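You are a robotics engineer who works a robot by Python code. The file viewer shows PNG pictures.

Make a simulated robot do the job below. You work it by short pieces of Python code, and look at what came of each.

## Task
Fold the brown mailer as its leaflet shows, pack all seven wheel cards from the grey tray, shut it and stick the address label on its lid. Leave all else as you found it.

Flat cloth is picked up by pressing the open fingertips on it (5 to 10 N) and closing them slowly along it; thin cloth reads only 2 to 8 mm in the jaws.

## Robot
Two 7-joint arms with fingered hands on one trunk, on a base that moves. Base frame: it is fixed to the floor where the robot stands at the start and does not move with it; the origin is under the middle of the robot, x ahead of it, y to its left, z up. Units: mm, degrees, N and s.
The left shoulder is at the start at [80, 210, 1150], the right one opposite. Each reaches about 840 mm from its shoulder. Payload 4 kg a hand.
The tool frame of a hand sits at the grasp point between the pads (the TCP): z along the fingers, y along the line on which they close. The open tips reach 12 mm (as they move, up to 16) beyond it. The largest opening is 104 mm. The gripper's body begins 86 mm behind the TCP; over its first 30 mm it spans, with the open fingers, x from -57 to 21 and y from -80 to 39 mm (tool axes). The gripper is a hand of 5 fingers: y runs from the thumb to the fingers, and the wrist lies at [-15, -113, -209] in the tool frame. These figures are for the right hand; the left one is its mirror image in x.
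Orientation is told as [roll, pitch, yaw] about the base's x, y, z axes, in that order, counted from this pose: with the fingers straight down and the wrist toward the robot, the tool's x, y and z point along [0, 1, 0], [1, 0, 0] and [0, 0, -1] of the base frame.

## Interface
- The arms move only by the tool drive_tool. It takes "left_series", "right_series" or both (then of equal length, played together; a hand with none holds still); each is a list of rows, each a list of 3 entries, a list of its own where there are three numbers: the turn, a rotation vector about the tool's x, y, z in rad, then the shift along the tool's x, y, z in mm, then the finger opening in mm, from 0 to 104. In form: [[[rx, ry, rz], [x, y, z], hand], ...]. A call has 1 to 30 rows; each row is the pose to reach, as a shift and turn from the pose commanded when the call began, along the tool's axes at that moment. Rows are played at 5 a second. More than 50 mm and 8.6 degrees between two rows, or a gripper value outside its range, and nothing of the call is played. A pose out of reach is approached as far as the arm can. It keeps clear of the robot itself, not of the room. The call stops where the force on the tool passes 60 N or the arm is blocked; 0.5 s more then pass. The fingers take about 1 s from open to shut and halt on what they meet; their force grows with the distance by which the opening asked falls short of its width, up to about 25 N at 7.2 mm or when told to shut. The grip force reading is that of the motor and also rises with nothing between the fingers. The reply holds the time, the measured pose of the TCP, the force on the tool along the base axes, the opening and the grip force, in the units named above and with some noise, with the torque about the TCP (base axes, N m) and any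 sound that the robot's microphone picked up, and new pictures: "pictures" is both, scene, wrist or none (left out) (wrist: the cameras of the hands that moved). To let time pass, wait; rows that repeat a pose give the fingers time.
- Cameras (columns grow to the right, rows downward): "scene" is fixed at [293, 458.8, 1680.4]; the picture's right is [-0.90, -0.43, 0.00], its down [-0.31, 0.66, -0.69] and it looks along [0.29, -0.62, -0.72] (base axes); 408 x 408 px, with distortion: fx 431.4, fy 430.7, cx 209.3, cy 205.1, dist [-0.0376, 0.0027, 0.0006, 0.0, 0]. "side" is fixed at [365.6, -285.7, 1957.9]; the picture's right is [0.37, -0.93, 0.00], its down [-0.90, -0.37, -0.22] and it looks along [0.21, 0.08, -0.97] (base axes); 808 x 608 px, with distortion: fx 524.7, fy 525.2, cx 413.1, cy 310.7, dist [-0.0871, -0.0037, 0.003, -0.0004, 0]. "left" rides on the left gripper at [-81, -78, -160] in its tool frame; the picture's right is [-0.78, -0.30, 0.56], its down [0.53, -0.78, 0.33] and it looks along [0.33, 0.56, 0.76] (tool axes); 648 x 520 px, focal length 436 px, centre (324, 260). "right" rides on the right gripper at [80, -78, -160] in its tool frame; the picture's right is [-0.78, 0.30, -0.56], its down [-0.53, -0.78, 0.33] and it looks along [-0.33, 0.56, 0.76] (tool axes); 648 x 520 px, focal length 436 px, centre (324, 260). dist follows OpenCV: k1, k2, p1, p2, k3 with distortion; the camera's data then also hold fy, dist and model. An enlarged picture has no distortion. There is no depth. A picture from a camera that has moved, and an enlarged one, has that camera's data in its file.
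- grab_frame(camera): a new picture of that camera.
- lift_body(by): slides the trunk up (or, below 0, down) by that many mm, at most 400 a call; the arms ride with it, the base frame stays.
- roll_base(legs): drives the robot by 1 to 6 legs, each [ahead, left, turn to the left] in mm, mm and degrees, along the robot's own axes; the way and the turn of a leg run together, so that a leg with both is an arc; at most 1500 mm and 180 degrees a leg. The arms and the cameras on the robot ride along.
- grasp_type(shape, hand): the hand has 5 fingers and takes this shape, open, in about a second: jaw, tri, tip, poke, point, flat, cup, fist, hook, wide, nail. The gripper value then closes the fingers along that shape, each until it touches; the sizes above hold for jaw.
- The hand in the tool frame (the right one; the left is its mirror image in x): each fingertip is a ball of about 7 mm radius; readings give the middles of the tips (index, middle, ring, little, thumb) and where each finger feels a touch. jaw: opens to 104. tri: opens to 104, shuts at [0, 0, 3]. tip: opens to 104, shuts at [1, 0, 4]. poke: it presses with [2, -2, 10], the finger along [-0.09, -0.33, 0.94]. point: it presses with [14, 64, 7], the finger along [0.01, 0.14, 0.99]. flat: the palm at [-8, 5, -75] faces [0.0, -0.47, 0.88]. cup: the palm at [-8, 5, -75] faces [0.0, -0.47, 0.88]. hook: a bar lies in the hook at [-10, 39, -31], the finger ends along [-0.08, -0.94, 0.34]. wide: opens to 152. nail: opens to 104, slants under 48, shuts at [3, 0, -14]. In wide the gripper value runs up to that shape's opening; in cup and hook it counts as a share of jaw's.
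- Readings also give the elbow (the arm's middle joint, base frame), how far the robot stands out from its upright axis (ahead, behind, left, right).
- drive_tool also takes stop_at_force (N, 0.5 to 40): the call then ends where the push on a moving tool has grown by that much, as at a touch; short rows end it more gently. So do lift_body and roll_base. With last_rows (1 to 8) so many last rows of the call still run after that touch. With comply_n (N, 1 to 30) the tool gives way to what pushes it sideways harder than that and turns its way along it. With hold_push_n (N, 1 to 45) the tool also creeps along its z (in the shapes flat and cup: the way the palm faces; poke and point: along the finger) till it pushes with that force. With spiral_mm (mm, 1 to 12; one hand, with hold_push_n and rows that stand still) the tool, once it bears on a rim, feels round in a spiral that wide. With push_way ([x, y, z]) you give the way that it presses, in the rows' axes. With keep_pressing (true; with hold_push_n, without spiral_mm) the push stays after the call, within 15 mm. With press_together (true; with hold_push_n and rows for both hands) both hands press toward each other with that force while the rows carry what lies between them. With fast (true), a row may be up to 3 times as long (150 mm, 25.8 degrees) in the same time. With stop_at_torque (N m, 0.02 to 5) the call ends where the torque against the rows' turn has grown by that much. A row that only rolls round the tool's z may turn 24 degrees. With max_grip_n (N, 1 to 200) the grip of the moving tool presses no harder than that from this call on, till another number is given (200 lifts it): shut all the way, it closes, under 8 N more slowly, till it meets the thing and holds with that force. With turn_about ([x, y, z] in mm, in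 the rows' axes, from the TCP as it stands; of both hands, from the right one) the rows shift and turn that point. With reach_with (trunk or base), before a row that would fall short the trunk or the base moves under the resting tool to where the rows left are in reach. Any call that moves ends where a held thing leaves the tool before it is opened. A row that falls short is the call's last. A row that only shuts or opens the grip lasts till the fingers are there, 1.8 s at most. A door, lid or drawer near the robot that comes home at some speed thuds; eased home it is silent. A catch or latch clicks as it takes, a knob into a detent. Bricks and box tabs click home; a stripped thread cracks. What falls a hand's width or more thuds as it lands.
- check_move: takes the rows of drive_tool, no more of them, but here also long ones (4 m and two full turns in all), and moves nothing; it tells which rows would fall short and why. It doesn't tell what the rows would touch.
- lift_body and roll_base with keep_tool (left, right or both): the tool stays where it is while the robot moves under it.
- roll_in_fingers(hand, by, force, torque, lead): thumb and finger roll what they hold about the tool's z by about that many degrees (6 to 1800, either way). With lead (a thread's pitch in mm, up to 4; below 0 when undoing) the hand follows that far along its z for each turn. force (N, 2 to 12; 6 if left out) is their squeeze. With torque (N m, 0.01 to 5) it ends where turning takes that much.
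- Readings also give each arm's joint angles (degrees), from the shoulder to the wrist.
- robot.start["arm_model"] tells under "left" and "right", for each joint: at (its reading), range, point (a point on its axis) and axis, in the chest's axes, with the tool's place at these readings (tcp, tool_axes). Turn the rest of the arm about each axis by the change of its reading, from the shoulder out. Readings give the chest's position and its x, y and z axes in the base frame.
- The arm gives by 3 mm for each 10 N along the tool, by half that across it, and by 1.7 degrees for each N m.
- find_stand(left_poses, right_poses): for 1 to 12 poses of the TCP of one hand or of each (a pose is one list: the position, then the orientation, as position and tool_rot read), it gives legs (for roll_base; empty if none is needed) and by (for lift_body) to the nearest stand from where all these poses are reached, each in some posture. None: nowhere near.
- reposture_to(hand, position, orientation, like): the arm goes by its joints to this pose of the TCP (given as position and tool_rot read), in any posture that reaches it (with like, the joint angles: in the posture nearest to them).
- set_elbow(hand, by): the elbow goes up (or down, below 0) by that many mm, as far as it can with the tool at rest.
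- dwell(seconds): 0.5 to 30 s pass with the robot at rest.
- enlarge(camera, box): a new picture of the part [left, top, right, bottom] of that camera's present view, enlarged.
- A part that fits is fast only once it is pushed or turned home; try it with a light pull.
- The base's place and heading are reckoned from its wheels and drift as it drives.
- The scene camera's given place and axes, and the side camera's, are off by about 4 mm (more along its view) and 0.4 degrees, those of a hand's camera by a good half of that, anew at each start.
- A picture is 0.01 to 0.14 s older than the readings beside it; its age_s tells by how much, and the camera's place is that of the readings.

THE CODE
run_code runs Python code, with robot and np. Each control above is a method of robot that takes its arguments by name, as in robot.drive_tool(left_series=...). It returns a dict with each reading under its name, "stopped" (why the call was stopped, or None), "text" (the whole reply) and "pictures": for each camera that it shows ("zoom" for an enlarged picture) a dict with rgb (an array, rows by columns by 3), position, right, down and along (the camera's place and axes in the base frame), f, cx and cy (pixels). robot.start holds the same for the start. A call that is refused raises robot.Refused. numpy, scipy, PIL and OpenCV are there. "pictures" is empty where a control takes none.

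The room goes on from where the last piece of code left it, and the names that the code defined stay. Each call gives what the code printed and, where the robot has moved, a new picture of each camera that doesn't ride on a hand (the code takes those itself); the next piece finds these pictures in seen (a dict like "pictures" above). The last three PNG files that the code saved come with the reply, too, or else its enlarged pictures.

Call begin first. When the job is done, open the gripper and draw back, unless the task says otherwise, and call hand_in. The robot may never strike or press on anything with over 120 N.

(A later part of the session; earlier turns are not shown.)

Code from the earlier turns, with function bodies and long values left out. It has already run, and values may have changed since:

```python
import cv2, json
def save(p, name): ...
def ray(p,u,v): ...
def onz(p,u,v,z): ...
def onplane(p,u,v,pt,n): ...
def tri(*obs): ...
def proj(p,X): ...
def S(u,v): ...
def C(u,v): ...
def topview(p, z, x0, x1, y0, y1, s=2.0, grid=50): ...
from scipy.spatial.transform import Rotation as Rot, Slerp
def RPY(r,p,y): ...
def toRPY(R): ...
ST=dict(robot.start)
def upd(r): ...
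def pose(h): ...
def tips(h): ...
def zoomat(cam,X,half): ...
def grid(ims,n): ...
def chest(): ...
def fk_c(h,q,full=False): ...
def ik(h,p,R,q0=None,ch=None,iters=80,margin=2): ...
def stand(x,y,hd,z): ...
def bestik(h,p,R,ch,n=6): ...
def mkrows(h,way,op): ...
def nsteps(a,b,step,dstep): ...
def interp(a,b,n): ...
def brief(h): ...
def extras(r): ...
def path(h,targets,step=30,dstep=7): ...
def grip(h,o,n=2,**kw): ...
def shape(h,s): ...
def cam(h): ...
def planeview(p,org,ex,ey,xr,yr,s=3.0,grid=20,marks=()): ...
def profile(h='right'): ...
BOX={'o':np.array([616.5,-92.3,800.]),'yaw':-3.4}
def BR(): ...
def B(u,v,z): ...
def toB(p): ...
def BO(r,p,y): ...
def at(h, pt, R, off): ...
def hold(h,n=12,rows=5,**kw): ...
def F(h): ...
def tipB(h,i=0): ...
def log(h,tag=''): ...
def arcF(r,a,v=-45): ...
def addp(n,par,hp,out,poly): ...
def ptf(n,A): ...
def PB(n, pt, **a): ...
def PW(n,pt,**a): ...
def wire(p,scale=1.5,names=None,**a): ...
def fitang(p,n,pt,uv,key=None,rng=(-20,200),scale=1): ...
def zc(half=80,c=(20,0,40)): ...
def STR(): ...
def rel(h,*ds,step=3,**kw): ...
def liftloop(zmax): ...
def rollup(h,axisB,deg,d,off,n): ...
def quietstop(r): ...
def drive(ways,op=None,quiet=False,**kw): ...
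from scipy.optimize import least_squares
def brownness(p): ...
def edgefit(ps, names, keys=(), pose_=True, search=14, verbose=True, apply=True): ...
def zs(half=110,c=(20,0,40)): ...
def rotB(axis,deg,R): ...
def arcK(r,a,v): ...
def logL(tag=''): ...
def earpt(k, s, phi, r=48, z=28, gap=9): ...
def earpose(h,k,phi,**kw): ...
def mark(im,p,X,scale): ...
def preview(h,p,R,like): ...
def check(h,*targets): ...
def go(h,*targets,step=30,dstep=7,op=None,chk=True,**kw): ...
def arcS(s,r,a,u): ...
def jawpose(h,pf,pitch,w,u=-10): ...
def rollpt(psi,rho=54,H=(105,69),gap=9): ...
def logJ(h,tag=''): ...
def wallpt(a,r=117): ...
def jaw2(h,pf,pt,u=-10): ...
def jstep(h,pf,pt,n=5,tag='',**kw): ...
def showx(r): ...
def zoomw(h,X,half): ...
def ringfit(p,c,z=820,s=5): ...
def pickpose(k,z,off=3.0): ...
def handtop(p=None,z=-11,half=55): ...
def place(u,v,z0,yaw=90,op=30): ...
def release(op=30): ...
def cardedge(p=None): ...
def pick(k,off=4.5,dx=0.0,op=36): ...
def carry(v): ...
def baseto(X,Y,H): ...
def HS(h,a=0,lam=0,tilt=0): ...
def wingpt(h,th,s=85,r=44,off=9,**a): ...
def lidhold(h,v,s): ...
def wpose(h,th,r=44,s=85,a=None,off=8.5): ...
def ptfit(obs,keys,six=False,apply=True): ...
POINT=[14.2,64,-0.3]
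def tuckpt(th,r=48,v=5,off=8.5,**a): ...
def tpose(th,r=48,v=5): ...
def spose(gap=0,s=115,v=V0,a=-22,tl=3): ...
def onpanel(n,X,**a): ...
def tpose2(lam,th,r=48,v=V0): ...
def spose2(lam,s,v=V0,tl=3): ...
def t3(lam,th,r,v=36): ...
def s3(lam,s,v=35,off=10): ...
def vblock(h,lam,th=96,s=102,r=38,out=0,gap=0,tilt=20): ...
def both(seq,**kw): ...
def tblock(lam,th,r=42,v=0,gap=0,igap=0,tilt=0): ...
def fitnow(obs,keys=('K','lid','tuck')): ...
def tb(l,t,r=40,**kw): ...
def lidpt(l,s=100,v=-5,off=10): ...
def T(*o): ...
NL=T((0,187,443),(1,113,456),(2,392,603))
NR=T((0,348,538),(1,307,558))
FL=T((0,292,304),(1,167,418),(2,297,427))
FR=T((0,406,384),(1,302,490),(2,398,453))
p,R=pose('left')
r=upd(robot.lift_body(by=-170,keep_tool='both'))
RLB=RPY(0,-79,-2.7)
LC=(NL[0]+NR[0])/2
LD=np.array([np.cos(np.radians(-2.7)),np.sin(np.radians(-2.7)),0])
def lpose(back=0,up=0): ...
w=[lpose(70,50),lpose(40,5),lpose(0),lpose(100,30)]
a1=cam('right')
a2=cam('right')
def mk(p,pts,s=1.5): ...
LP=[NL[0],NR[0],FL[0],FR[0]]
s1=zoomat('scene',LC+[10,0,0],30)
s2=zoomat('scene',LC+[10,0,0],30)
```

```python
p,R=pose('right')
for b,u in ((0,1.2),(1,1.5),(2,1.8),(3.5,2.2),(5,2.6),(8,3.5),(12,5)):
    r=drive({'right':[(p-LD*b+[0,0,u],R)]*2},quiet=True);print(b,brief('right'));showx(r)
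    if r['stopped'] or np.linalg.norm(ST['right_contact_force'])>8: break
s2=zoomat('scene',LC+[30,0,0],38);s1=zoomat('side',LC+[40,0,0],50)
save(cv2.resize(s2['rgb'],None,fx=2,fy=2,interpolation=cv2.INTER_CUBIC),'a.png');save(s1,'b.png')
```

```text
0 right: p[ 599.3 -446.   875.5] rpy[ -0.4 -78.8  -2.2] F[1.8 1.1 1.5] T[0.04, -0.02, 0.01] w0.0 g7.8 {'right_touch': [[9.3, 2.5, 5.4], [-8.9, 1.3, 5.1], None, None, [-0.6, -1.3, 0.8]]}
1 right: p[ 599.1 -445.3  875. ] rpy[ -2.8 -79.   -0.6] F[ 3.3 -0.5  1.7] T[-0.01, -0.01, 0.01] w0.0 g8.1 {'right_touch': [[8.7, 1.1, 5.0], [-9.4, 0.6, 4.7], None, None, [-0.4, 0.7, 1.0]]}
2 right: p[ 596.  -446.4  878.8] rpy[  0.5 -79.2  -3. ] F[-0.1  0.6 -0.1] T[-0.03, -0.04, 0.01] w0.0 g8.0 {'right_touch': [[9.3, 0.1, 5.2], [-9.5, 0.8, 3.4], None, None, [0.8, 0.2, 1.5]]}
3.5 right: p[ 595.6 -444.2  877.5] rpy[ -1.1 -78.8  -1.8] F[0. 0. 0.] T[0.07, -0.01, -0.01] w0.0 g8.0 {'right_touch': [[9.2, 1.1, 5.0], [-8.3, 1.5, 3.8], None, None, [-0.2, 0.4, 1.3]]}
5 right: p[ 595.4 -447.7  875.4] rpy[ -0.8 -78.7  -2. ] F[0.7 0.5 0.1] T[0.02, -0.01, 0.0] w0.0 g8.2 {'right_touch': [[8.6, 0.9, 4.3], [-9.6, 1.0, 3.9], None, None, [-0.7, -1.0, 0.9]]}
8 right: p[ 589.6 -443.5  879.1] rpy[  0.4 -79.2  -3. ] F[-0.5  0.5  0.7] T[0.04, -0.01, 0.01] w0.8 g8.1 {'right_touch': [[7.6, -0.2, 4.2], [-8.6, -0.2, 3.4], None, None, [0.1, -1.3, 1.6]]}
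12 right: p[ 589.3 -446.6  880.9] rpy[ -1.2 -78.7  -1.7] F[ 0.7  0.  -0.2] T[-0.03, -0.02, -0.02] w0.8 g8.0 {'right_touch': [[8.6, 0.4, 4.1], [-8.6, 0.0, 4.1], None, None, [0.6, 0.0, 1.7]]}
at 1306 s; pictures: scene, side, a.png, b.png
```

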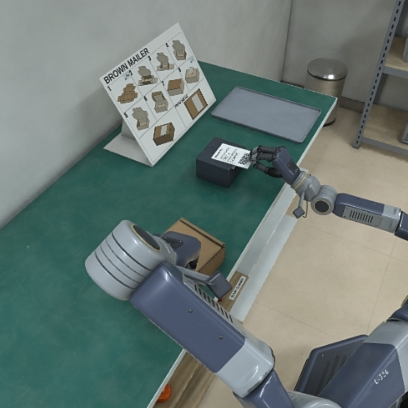

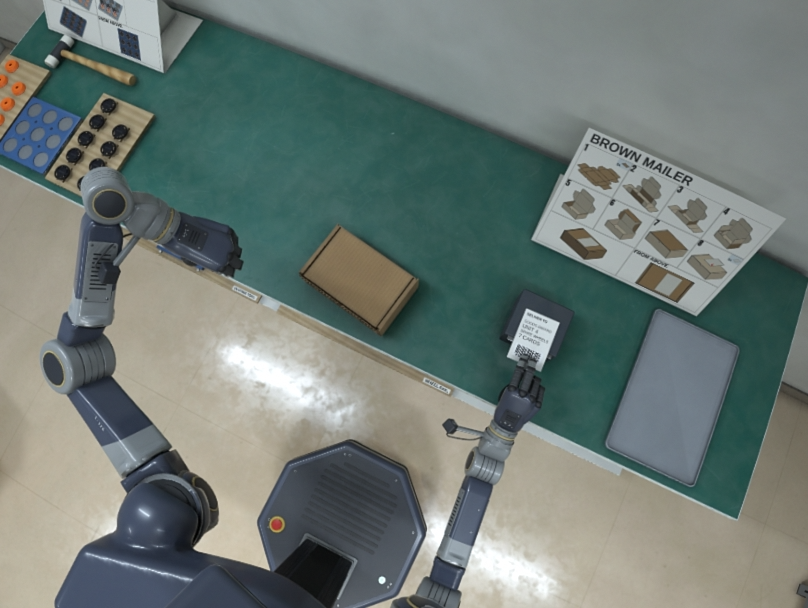

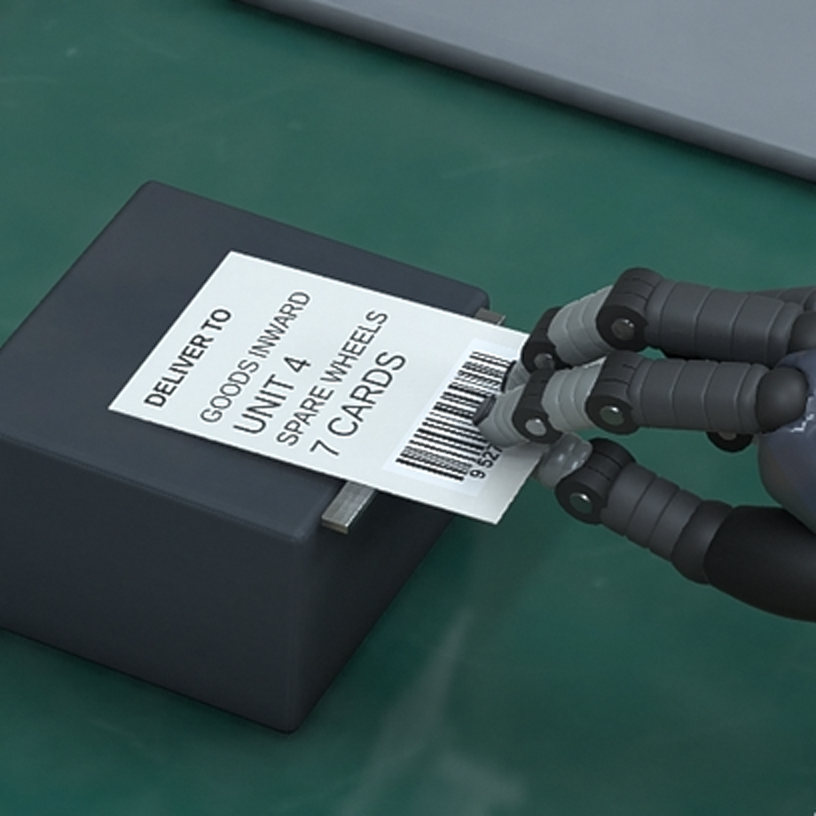

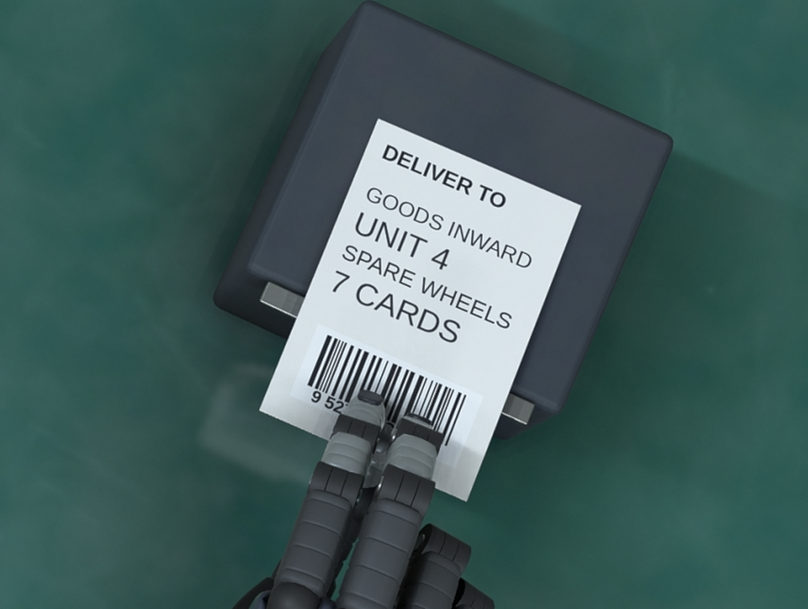

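```python
p,R=pose('right')
go('right',(p-LD*10+[0,0,25],RLB),(p-LD*25+[0,0,85],RLB),step=6,quiet=True);upd(robot.dwell(seconds=.7))
print(brief('right'),ST['right_joint angles'])
P=pose('right')[0]
s2=zoomat('scene',P+[45,0,-15],40);s1=zoomat('side',P+[45,0,-15],55);pr=cam('right')
save(cv2.resize(s2['rgb'],None,fx=2,fy=2,interpolation=cv2.INTER_CUBIC),'a.png');save(s1,'b.png');save(cv2.resize(pr['rgb'],None,fx=1.5,fy=1.5,interpolation=cv2.INTER_CUBIC),'c.png')
```

```text
right: p[ 562.1 -446.7  965.8] rpy[  0.  -79.   -2.6] F[ 0.  -0.1  0.2] T[0.01, 0.0, 0.01] w0.6 g7.7 {'right_touch': [[7.7, 0.0, 2.9], [-9.0, 0.5, 3.0], None, None, [0.0, 0.6, 2.4]]} [-85.7, -8.5, 85.6, 106.9, 19.1, 10.2, -11.1]
at 1310 s; pictures: scene, side, a.png, b.png, c.png
```

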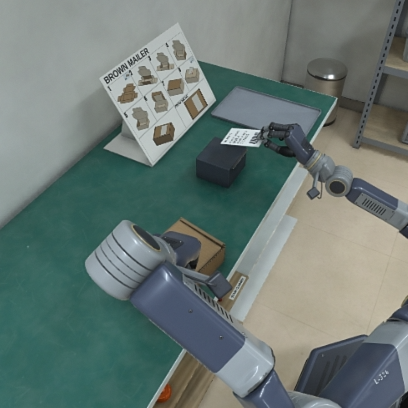

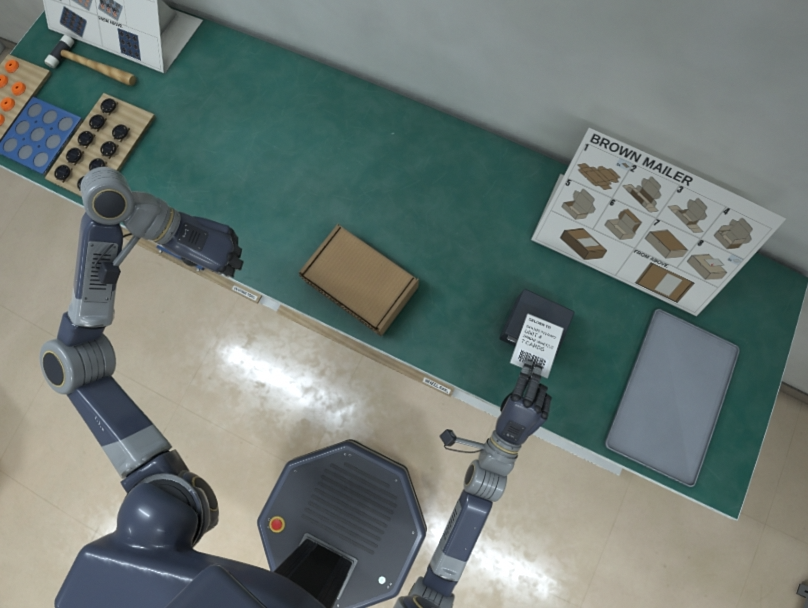

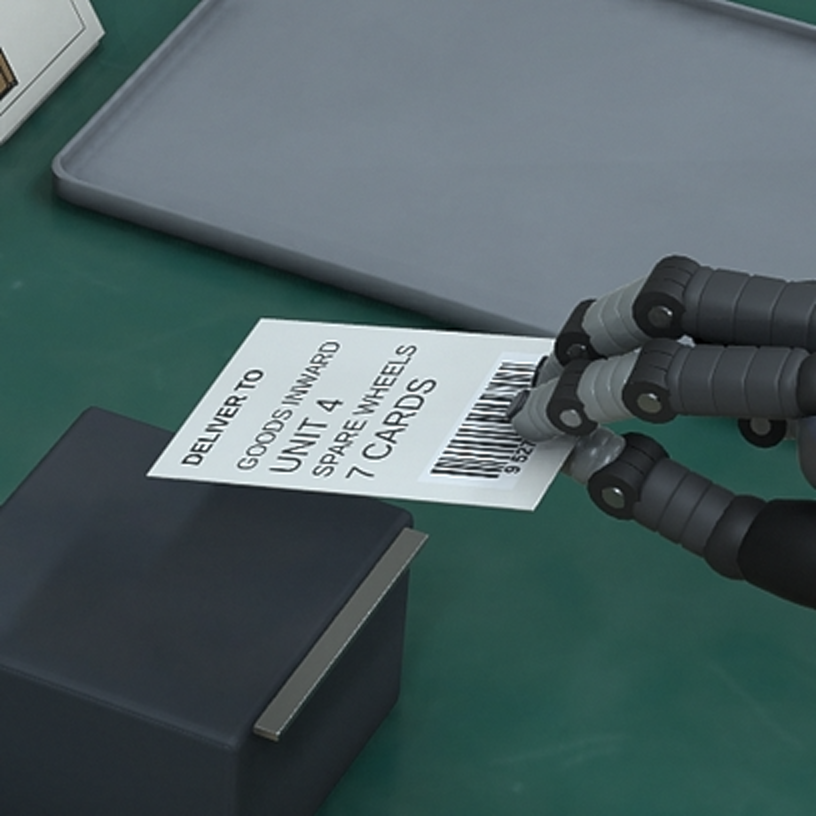

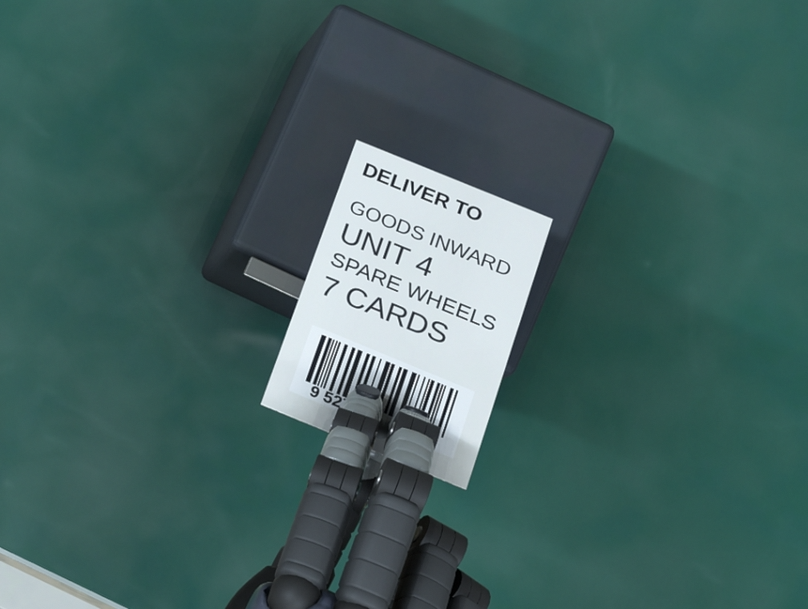

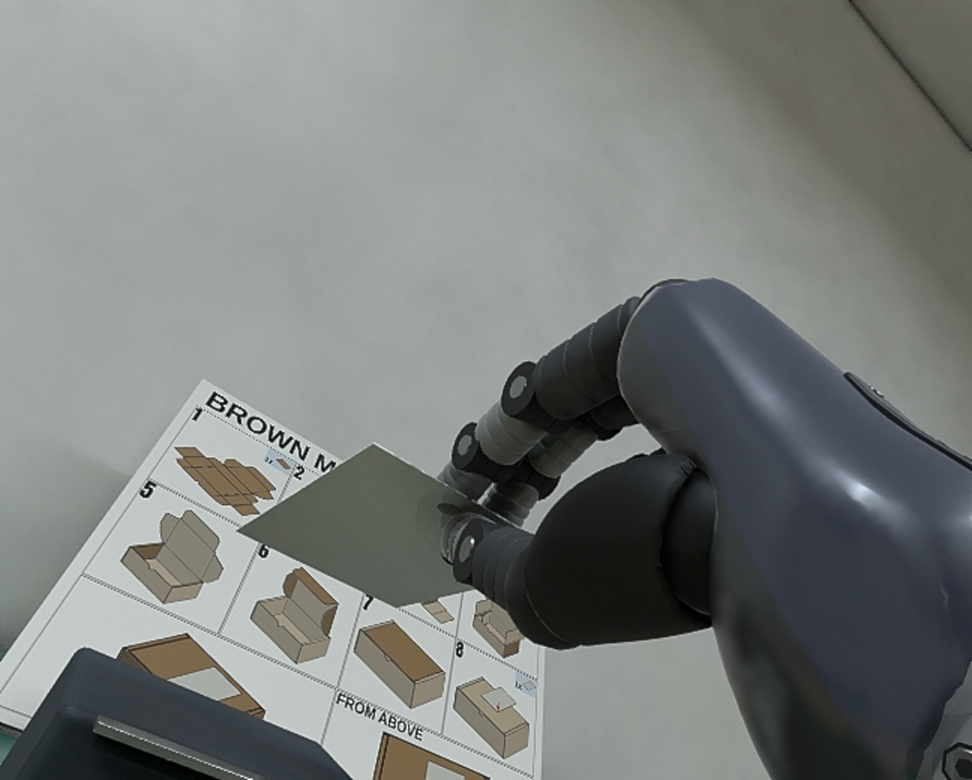

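```python
LL,LW=114.3,76.2
LQ={'NL':(0,LW/2,0),'NR':(0,-LW/2,0),'FL':(LL,LW/2,0),'FR':(LL,-LW/2,0)}
def labfit(obs,x0,shift=()):
    def res(x):
        R=Rot.from_euler('xyz',x[3:6],degrees=True).as_matrix();r=[]
        for p,n,uv in obs:
            X=x[:3]+R@np.array(LQ[n]);off=0
            for j,q in enumerate(shift):
                if p is q: off=x[6+3*j:9+3*j]
            r+=list((proj(p,X+off)[0]-uv)*np.linalg.norm(X-p['position'])/p['f'])
        return np.r_[r,x[6:]*.15]
    s=least_squares(res,np.r_[x0,np.zeros(3*len(shift))]);print('fit',s.x.round(1),'res mm',s.fun[:2*len(obs)].round(1))
    return s.x[:3],Rot.from_euler('xyz',s.x[3:6],degrees=True).as_matrix()
c=lambda u,v,s:(np.array([u,v])+.5)/s-.5
obs=[(pr,'NL',c(373,443,1.5)),(pr,'FL',c(237,532,1.5)),(pr,'FR',c(397,607,1.5)),
(s1,'NL',c(261,404,1)),(s1,'NR',c(467,489,1)),(s1,'FL',c(356,140,1)),(s1,'FR',c(552,219,1)),
(s2,'NL',c(532,510,2)),(s2,'FL',c(146,476,2)),(s2,'FR',c(261,319,2))]
Lp,LR=labfit(obs,np.r_[P-[8,0,0],0,20,-3],shift=(s1,s2))
P,R=pose('right');LTp=R.T@(Lp-P);LTR=R.T@LR;print(LTp.round(1),LTR.round(3))
```

```text
fit [ 556.4 -445.7  967.1   -1.8   14.1   -1.5   -5.2   -2.3   -1.4    0.4    1.4   -2.4] res mm [-0.2 -0.3 -0.  -0.1  0.3  0.4  0.1  0.2 -0.  -0.1 -0.2  0.1  0.  -0.4  0.1  0.1 -0.   0.  -0.  -0.2]
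[ 0.7  0.2 -5.8] [[ 0.   1.   0. ]
 [-0.1 -0.   1. ]
 [ 1.  -0.   0.1]]
at 1310 s; pictures: none, as the robot has not moved
```

```python
p,R=pose('left');go('left',(p+[-30,0,0],R),step=30,quiet=True)
baseto(45,165,-11)
print(brief('right'));print(brief('left'))
pz=zs(60,(0,0,70))
def labpose(du=0,dv=0,dz=0,slope=20,dyaw=0):
    Rl=BR()@Rot.from_euler('xyz',[0,slope,dyaw],degrees=True).as_matrix()
    far=B(57.5+du,-20+dv,69.8+dz);near=far-Rl@np.array([LL,0,0])
    Rt=Rl@LTR.T;return (near-Rt@LTp,Rt)
w=[labpose(-30,0,70),labpose(dz=30)]
print(toRPY(w[0][1]),check('right',*w,labpose(),labpose(-60,0,0)))
save(wire(pz,1.2,['lid','sL','sR','F','K']),'a.png')
```

```text
None [45.3, 158.2, -10.5]
right: p[ 562.5 -160.9  965.6] rpy[  0.6 -79.  -10.6] F[ 0.2  0.9 -0.5] T[0.0, 0.0, 0.0] w0.0 g8.2 {'right_touch': [[8.2, 0.3, 2.6], [-9.3, 0.0, 3.2], None, None, [0.3, 0.0, 3.5]]}
left: p[ 536.1  418.3 1082.9] rpy[ -0.3   0.1 -91.9] F[ 0.2 -0.2 -0.3] T[0.0, 0.02, -0.01] w3.3 g0.0 
[  5.5 -73.  -20.7] every row is in reach
at 1315 s; pictures: scene, side, a.png
```

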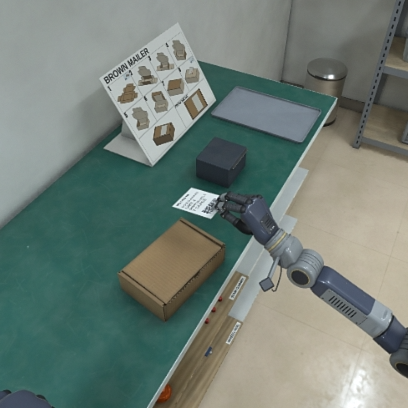

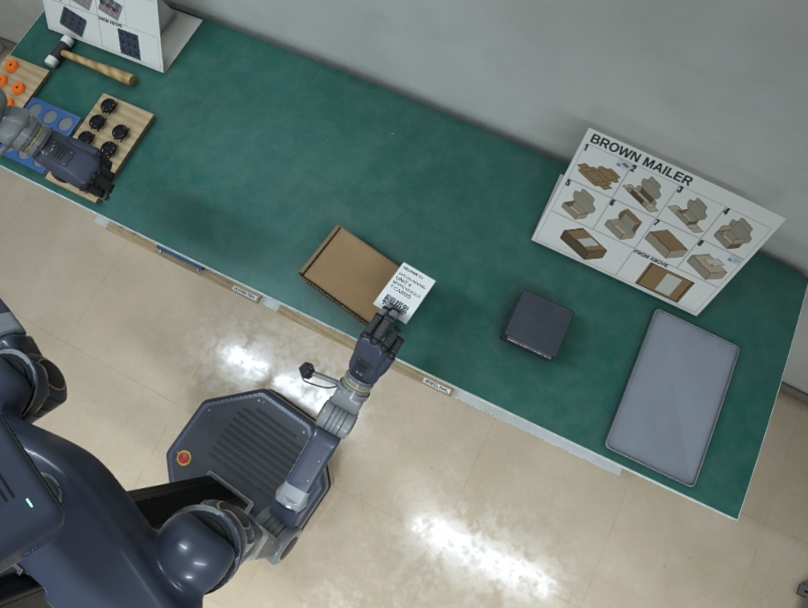

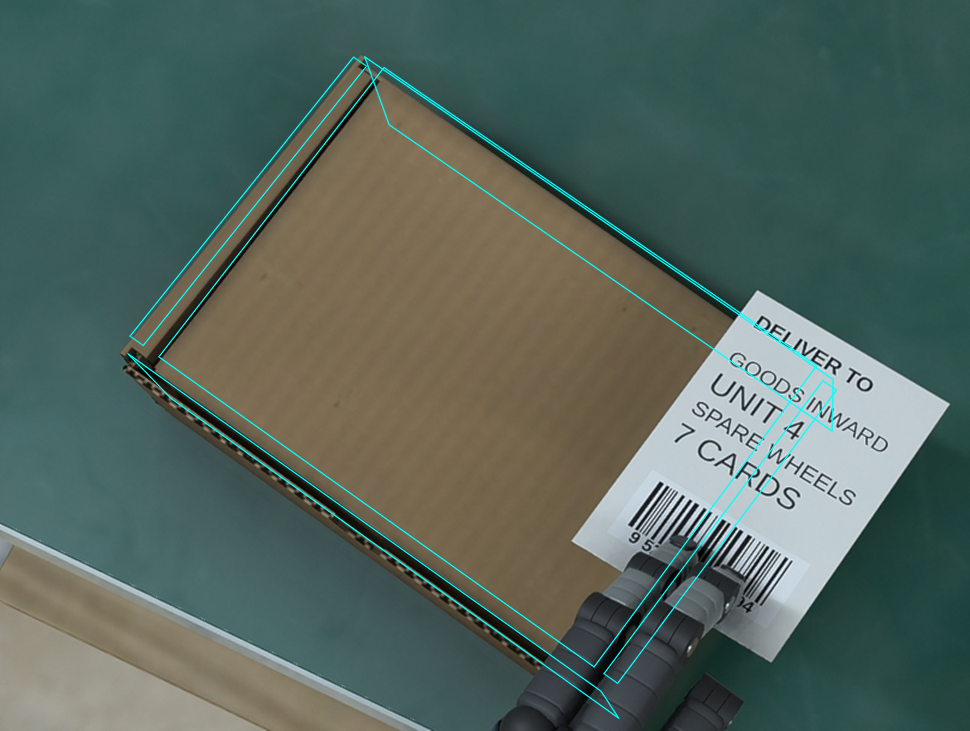

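```python
go('right',labpose(-10,0,50),labpose(dz=22),step=15,dstep=3,quiet=True)
shape('left','point')
RH=BO(0,0,-55)
def hpose(u,v,z,R=None): return at('left',B(u,v,z),RH if R is None else R,POINT)
wl=[hpose(20,200,240),hpose(50,-20,160)]
print(check('left',*wl,hpose(48,-20,78)))
go('left',*wl,step=30,dstep=7,quiet=True);upd(robot.dwell(seconds=.7))
print(brief('right'));print(ST['left_joint angles'])
pr=cam('right');pl=cam('left');pz=zs(65,(0,0,80))
save(cv2.resize(pr['rgb'],None,fx=1.5,fy=1.5,interpolation=cv2.INTER_CUBIC),'a.png');save(cv2.resize(pl['rgb'],None,fx=1.5,fy=1.5,interpolation=cv2.INTER_CUBIC),'b.png');save(pz,'c.png')
```

```text
every row is in reach
right: p[577.8 -68.3 931.2] rpy[  5.8 -73.1 -21. ] F[-0.9  0.2  0.9] T[-0.01, 0.0, 0.02] w0.0 g8.2 {'right_touch': [[8.4, 0.2, 4.4], [-9.4, 0.6, 2.9], None, None, [0.3, 0.2, 2.9]]}
[4.3, 96.9, -83.4, 45.3, 101.1, -63.9, -18.2]
at 1324 s; pictures: scene, side, a.png, b.png, c.png
```

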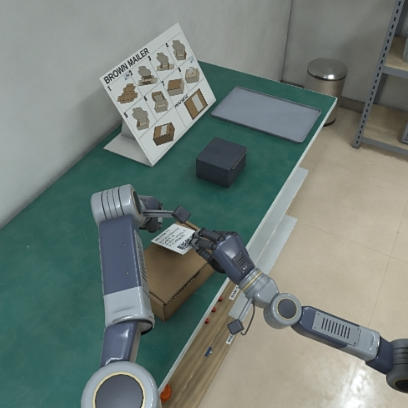

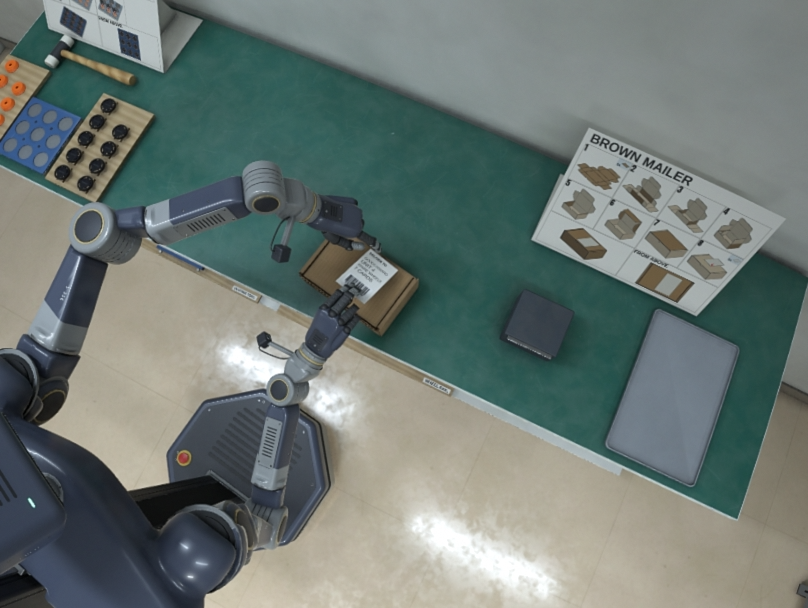

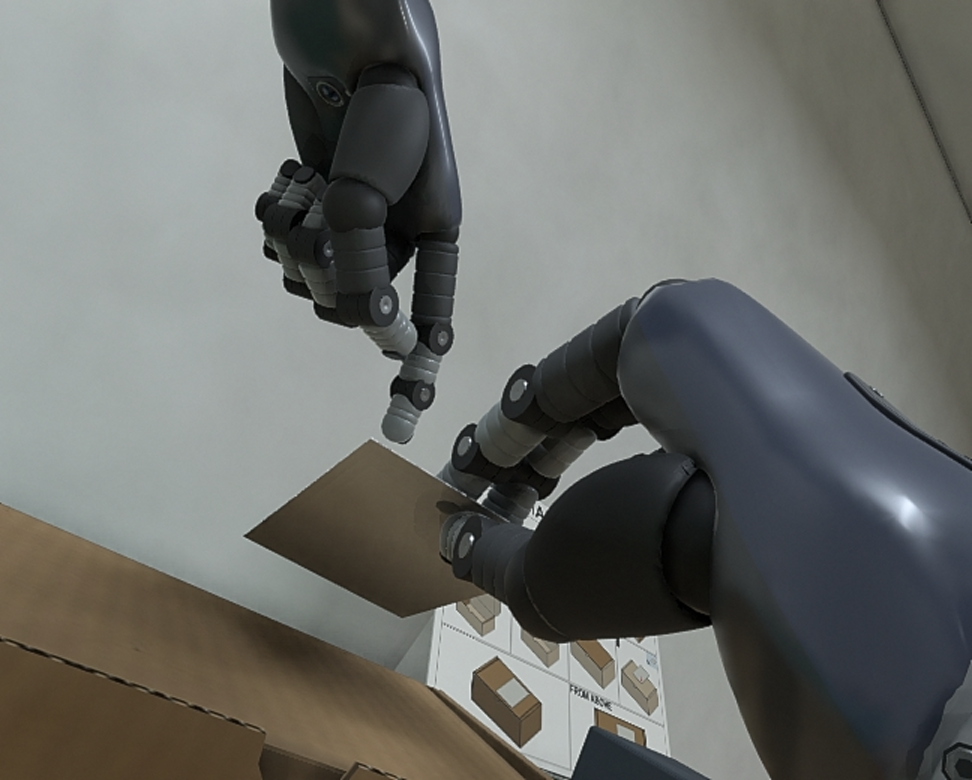

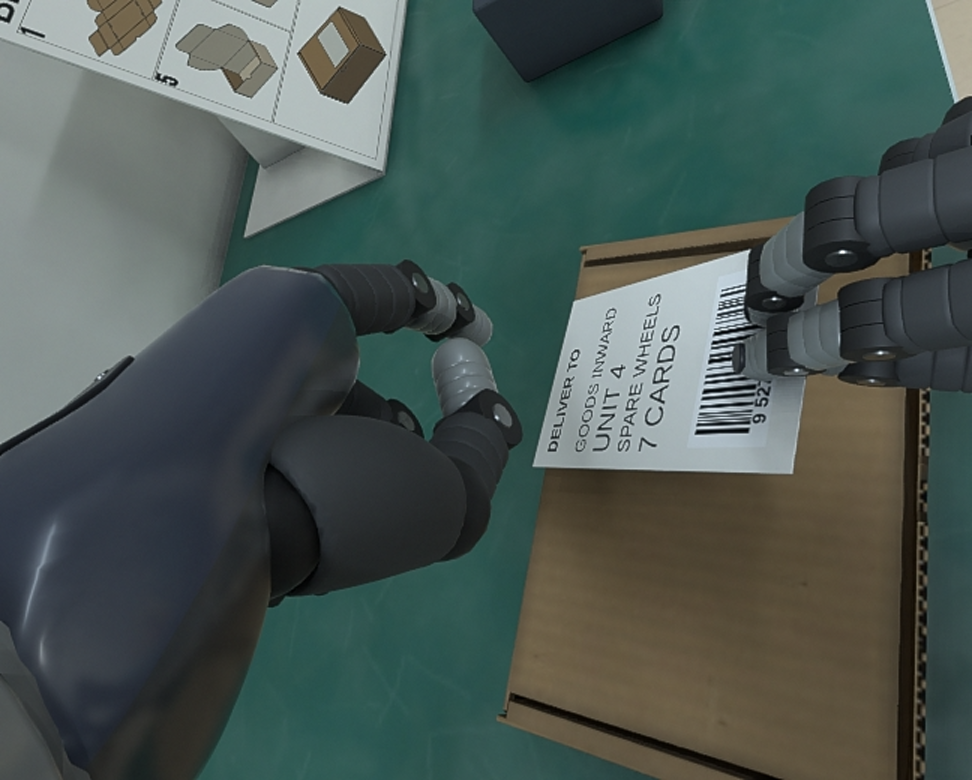

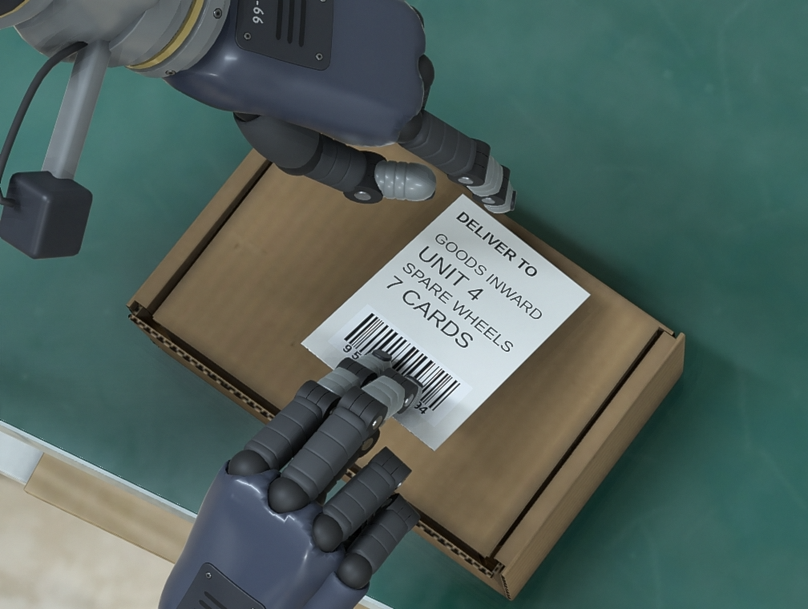

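```python
def jointfit(lobs,bobs,shift):
    P,R=pose('right');Rl=R@LTR;x0=np.r_[P+R@LTp,Rot.from_matrix(Rl).as_euler('xyz',degrees=True),BOX['o'][:2],BOX['yaw'],np.zeros(3*len(shift))]
    def off(x,p):
        for j,q in enumerate(shift):
            if p is q: return x[9+3*j:12+3*j]
        return 0
    def res(x):
        R=Rot.from_euler('xyz',x[3:6],degrees=True).as_matrix();Rb=Rot.from_euler('z',x[8],degrees=True).as_matrix();r=[]
        for p,n,uv in lobs:
            X=x[:3]+R@np.array(LQ[n]);r+=list((proj(p,X+off(x,p))[0]-uv)*np.linalg.norm(X-p['position'])/p['f'])
        for p,q,uv in bobs:
            X=np.r_[x[6:8],803]+Rb@np.array(q);r+=list((proj(p,X+off(x,p))[0]-uv)*np.linalg.norm(X-p['position'])/p['f']*.7)
        return np.r_[r,x[9:]*.12]
    s=least_squares(res,x0);x=s.x;print('x',x.round(1),'res',s.fun[:2*(len(lobs)+len(bobs))].round(1))
    R=Rot.from_euler('xyz',x[3:6],degrees=True).as_matrix();Rb=Rot.from_euler('z',x[8],degrees=True).as_matrix()
    for n in LQ: print(n,(Rb.T@(x[:3]+R@np.array(LQ[n])-np.r_[x[6:8],803])).round(1))
    print('rel rpy',Rot.from_matrix(Rb.T@R).as_euler('xyz',degrees=True).round(1))
    return x
lobs=[(pr,'NL',c(370,439,1.5)),(pr,'FL',c(244,536,1.5)),(pr,'FR',c(402,618,1.5)),(pl,'NL',c(793,474,1.5)),(pl,'FL',c(533,466,1.5)),(pl,'FR',c(574,301,1.5)),
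(pz,'NL',c(301,342,1)),(pz,'NR',c(434,450,1)),(pz,'FL',c(462,194,1)),(pz,'FR',c(590,295,1))]
bobs=[(pl,(72,-110,70),c(581,247,1.5)),(pl,(72,110,70),c(497,719,1.5)),(pz,(-70,111,70),c(127,305,1)),(pz,(72,-110,70),c(683,333,1)),(pz,(-70,-111,70),c(503,575,1))]
x=jointfit(lobs,bobs,(pl,pz))
```

```text
x [571.4 -66.5 932.9   1.9  20.6 -16.  623.  -53.4 -13.4   1.3   3.6  -1.   -1.   -2.   -7.2] res [-0.4 -0.3  0.2 -0.2  0.5 -0.3 -0.7  0.5  0.5 -0.1  1.   0.5  0.6  0.9  0.5  0.   0.1 -0.1 -0.3 -0.8  0.1 -1.3 -1.  -0.1 -1.4  0.4 -0.4 -0.6  0.5
  0.1]
NL [-44.9  13.3 131.1]
NR [-49.4 -62.7 128.7]
FL [61.9  8.3 90.9]
FR [ 57.5 -67.7  88.5]
rel rpy [ 1.9 20.6 -2.7]
at 1324 s; pictures: none, as the robot has not moved
```

```python
def adopt(x):
    global LTp,LTR
    P,R=pose('right');LTp=R.T@(x[:3]-P);LTR=R.T@Rot.from_euler('xyz',x[3:6],degrees=True).as_matrix();BOX['o'][:2]=x[6:8];BOX['yaw']=x[8]
adopt(x)
go('right',labpose(1,0,15),labpose(1,0,6),step=4,dstep=1.5,quiet=True);upd(robot.dwell(seconds=.8));print(brief('right'))
pr=cam('right');pl=cam('left');pz=zs(65,(0,0,80))
save(cv2.resize(pr['rgb'],None,fx=1.5,fy=1.5,interpolation=cv2.INTER_CUBIC),'a.png');save(cv2.resize(pl['rgb'],None,fx=1.5,fy=1.5,interpolation=cv2.INTER_CUBIC),'b.png');save(pz,'c.png')
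```

```text
right: p[576.6 -62.3 916.2] rpy[ -0.5 -73.8 -11.9] F[-0.5 -0.3 -0.1] T[0.02, 0.02, 0.0] w0.0 g8.2 {'right_touch': [[7.9, -0.1, 4.4], [-8.1, 0.9, 2.8], None, None, [0.2, 0.2, 3.3]]}
at 1327 s; pictures: scene, side, a.png, b.png, c.png
```

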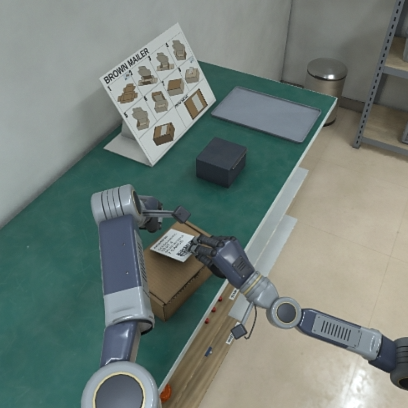

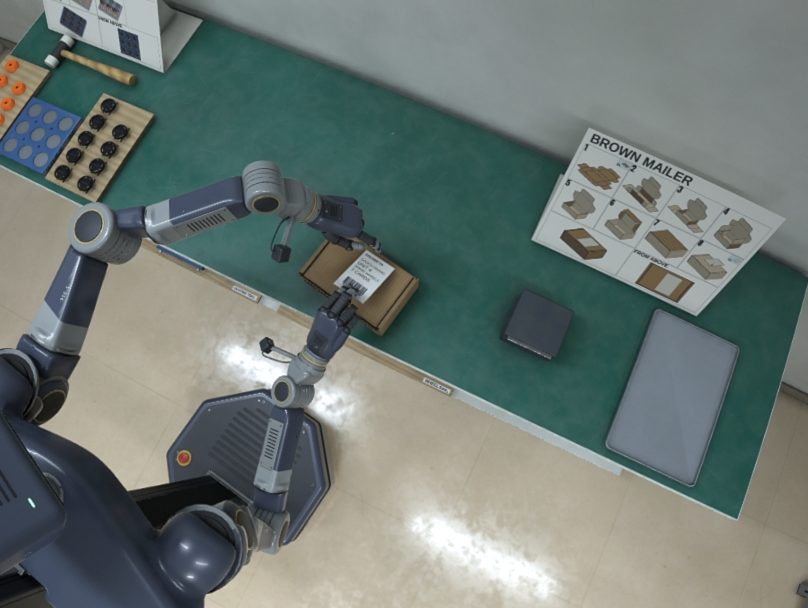

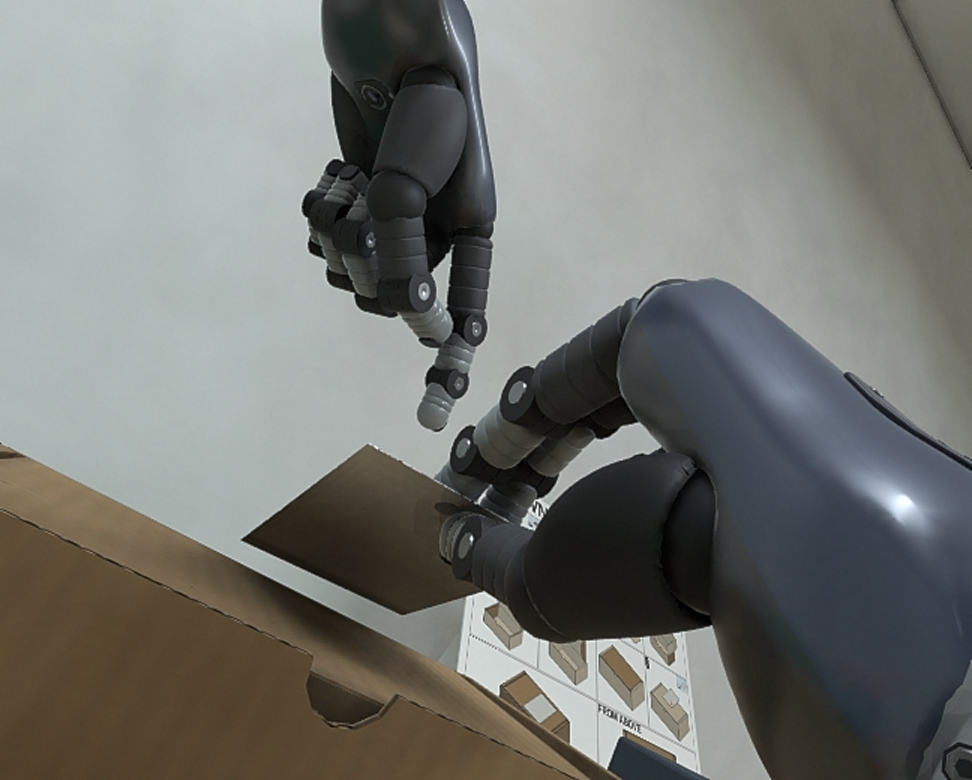

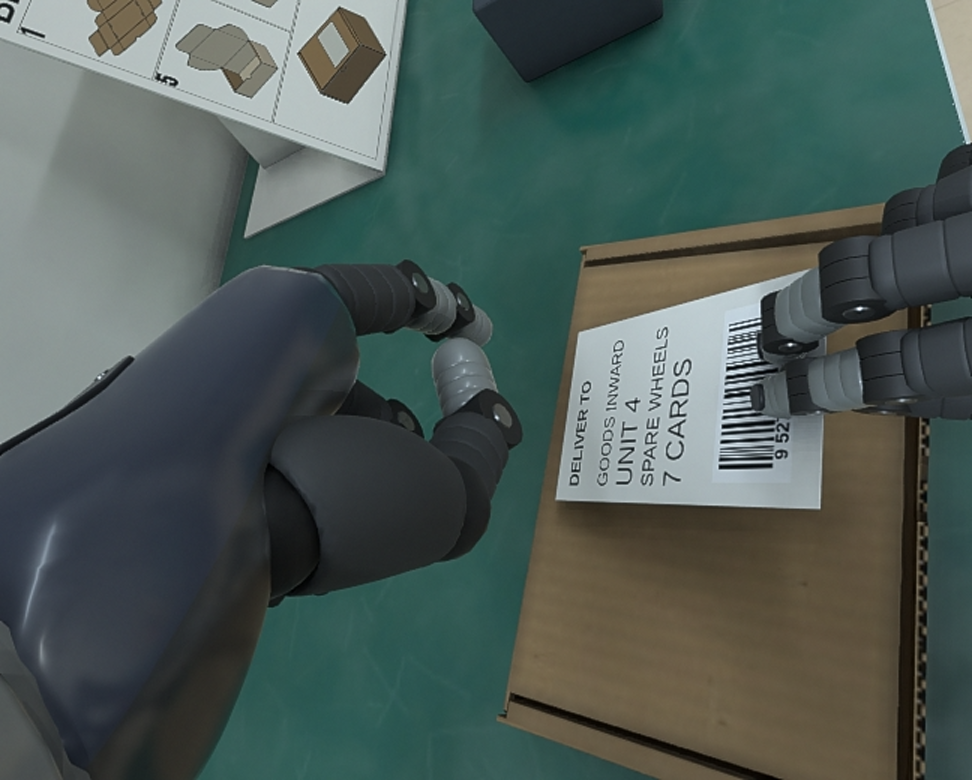

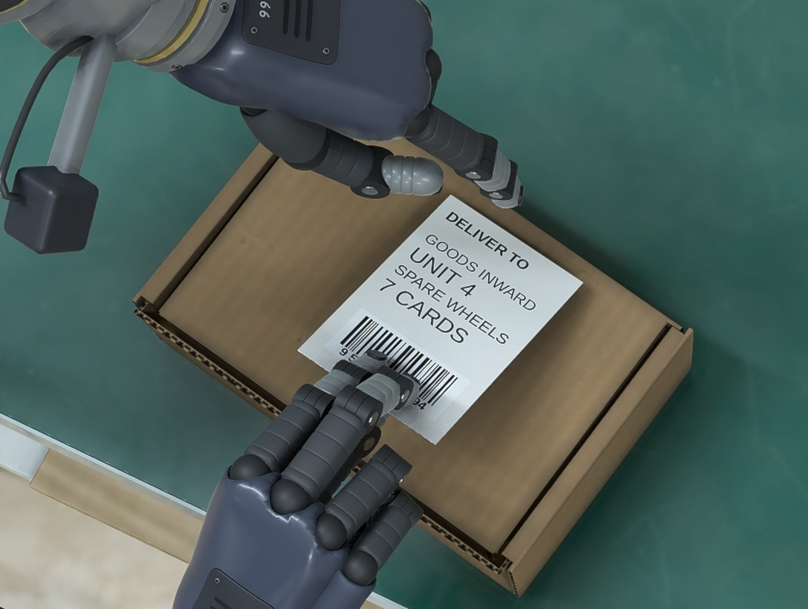

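```python
lobs=[(pr,'NL',c(369,444,1.5)),(pr,'FL',c(241,539,1.5)),(pr,'FR',c(402,614,1.5)),(pl,'NL',c(821,509,1.5)),(pl,'FL',c(557,500,1.5)),(pl,'FR',c(578,332,1.5)),
(pz,'NL',c(298,350,1)),(pz,'NR',c(435,443,1)),(pz,'FL',c(450,194,1)),(pz,'FR',c(583,282,1))]
bobs=[(pl,(72,-110,70),c(581,247,1.5)),(pl,(72,110,70),c(497,719,1.5)),(pz,(-70,111,70),c(134,300,1)),(pz,(72,-110,70),c(691,328,1)),(pz,(-70,-111,70),c(511,570,1))]
x=jointfit(lobs,bobs,(pl,pz))
# lid corners in the same terms
for uv in ((159,311),(495,551),(670,324)): 
    X=onz(pz,*uv,803+67+x[14])-x[12:15];print((Rot.from_euler('z',x[8],degrees=True).as_matrix().T@(X-np.r_[x[6:8],803])).round(1))
```

```text
x [571.1 -61.1 918.3  -2.5  19.9 -13.3 623.4 -53.6 -13.4   1.1   3.7  -1.4  -0.9  -1.7  -7.9] res [-0.7 -0.3  0.3 -0.   0.7 -0.4 -0.5  0.3  0.1 -0.2  1.1  0.6  0.5  0.5  0.8  0.1 -0.1  0.2 -0.4 -0.8  0.1 -1.1 -0.9 -0.1 -1.5  0.3 -0.2 -0.7  0.5
  0.3]
NL [-49.7  18.7 113.8]
NR [-48.5 -57.5 116.9]
FL [57.8 18.7 74.8]
FR [ 58.9 -57.4  77.9]
rel rpy [-2.5 19.9  0. ]
[-65.6  97.8  67. ]
[-66.8 -98.5  67. ]
[  67.9 -101.2   67. ]
at 1327 s; pictures: none, as the robot has not moved
```

```python
BOX['o'][:2]=x[6:8];BOX['yaw']=x[8]
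P,R=pose('right');far=x[:3]+Rot.from_euler('xyz',x[3:6],degrees=True).as_matrix()@np.array([LL,0,0])
dR=Rot.from_rotvec(BR()@[np.radians(1.2),0,0]).as_matrix();P1=far+dR@(P-far);R1=dR@R
drive({'right':[(P1-[0,0,d],R1) for d in (1.5,3,4.5,6,7.5,8.5,8.5)]},quiet=True);print(brief('right'))
q1=cam('right')
go('left',hpose(49,-20,95),step=15,quiet=True)
r=go('left',hpose(49,-20,76),step=1.5,quiet=True,stop_at_force=1.2)
print(brief('left'),toB(tips('left')[0]));print(brief('right'))
q2=cam('right');pl=cam('left')
save(grid([q1['rgb'],q2['rgb']],2),'a.png');save(pl,'b.png');save(zs(65,(0,0,80)),'c.png')
```

```text
right: p[575.9 -64.1 909.3] rpy[  3.4 -73.6 -15.7] F[-0.7  0.2 -0.3] T[0.0, 0.02, 0.01] w0.0 g7.9 {'right_touch': [[9.0, 0.4, 4.4], [-7.3, 2.0, 3.9], None, None, [0.2, 0.3, 2.6]]}
  STOP: stopped in row 13 (left hand): the force on the tool changed by as much as was asked; the commanded pose now l
left: p[655.3 -19.8 880.6] rpy[  0.1   0.3 -69. ] F[-1.1  0.   2.3] T[-0.07, 0.02, 0.01] w0.1 g0.1 {'left_touch': [[-16.5, 62.2, 4.2], None, None, None, None]} [ 46.8 -19.4  76.8]
right: p[576.  -64.1 909.3] rpy[  3.5 -73.5 -15.8] F[0.4 0.6 0.7] T[0.01, -0.01, -0.03] w0.1 g8.0 {'right_touch': [[8.1, 0.0, 2.7], [-9.3, 0.0, 2.5], None, None, [0.1, -0.1, 2.5]]}
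at 1333 s; pictures: scene, side, a.png, b.png, c.png
```

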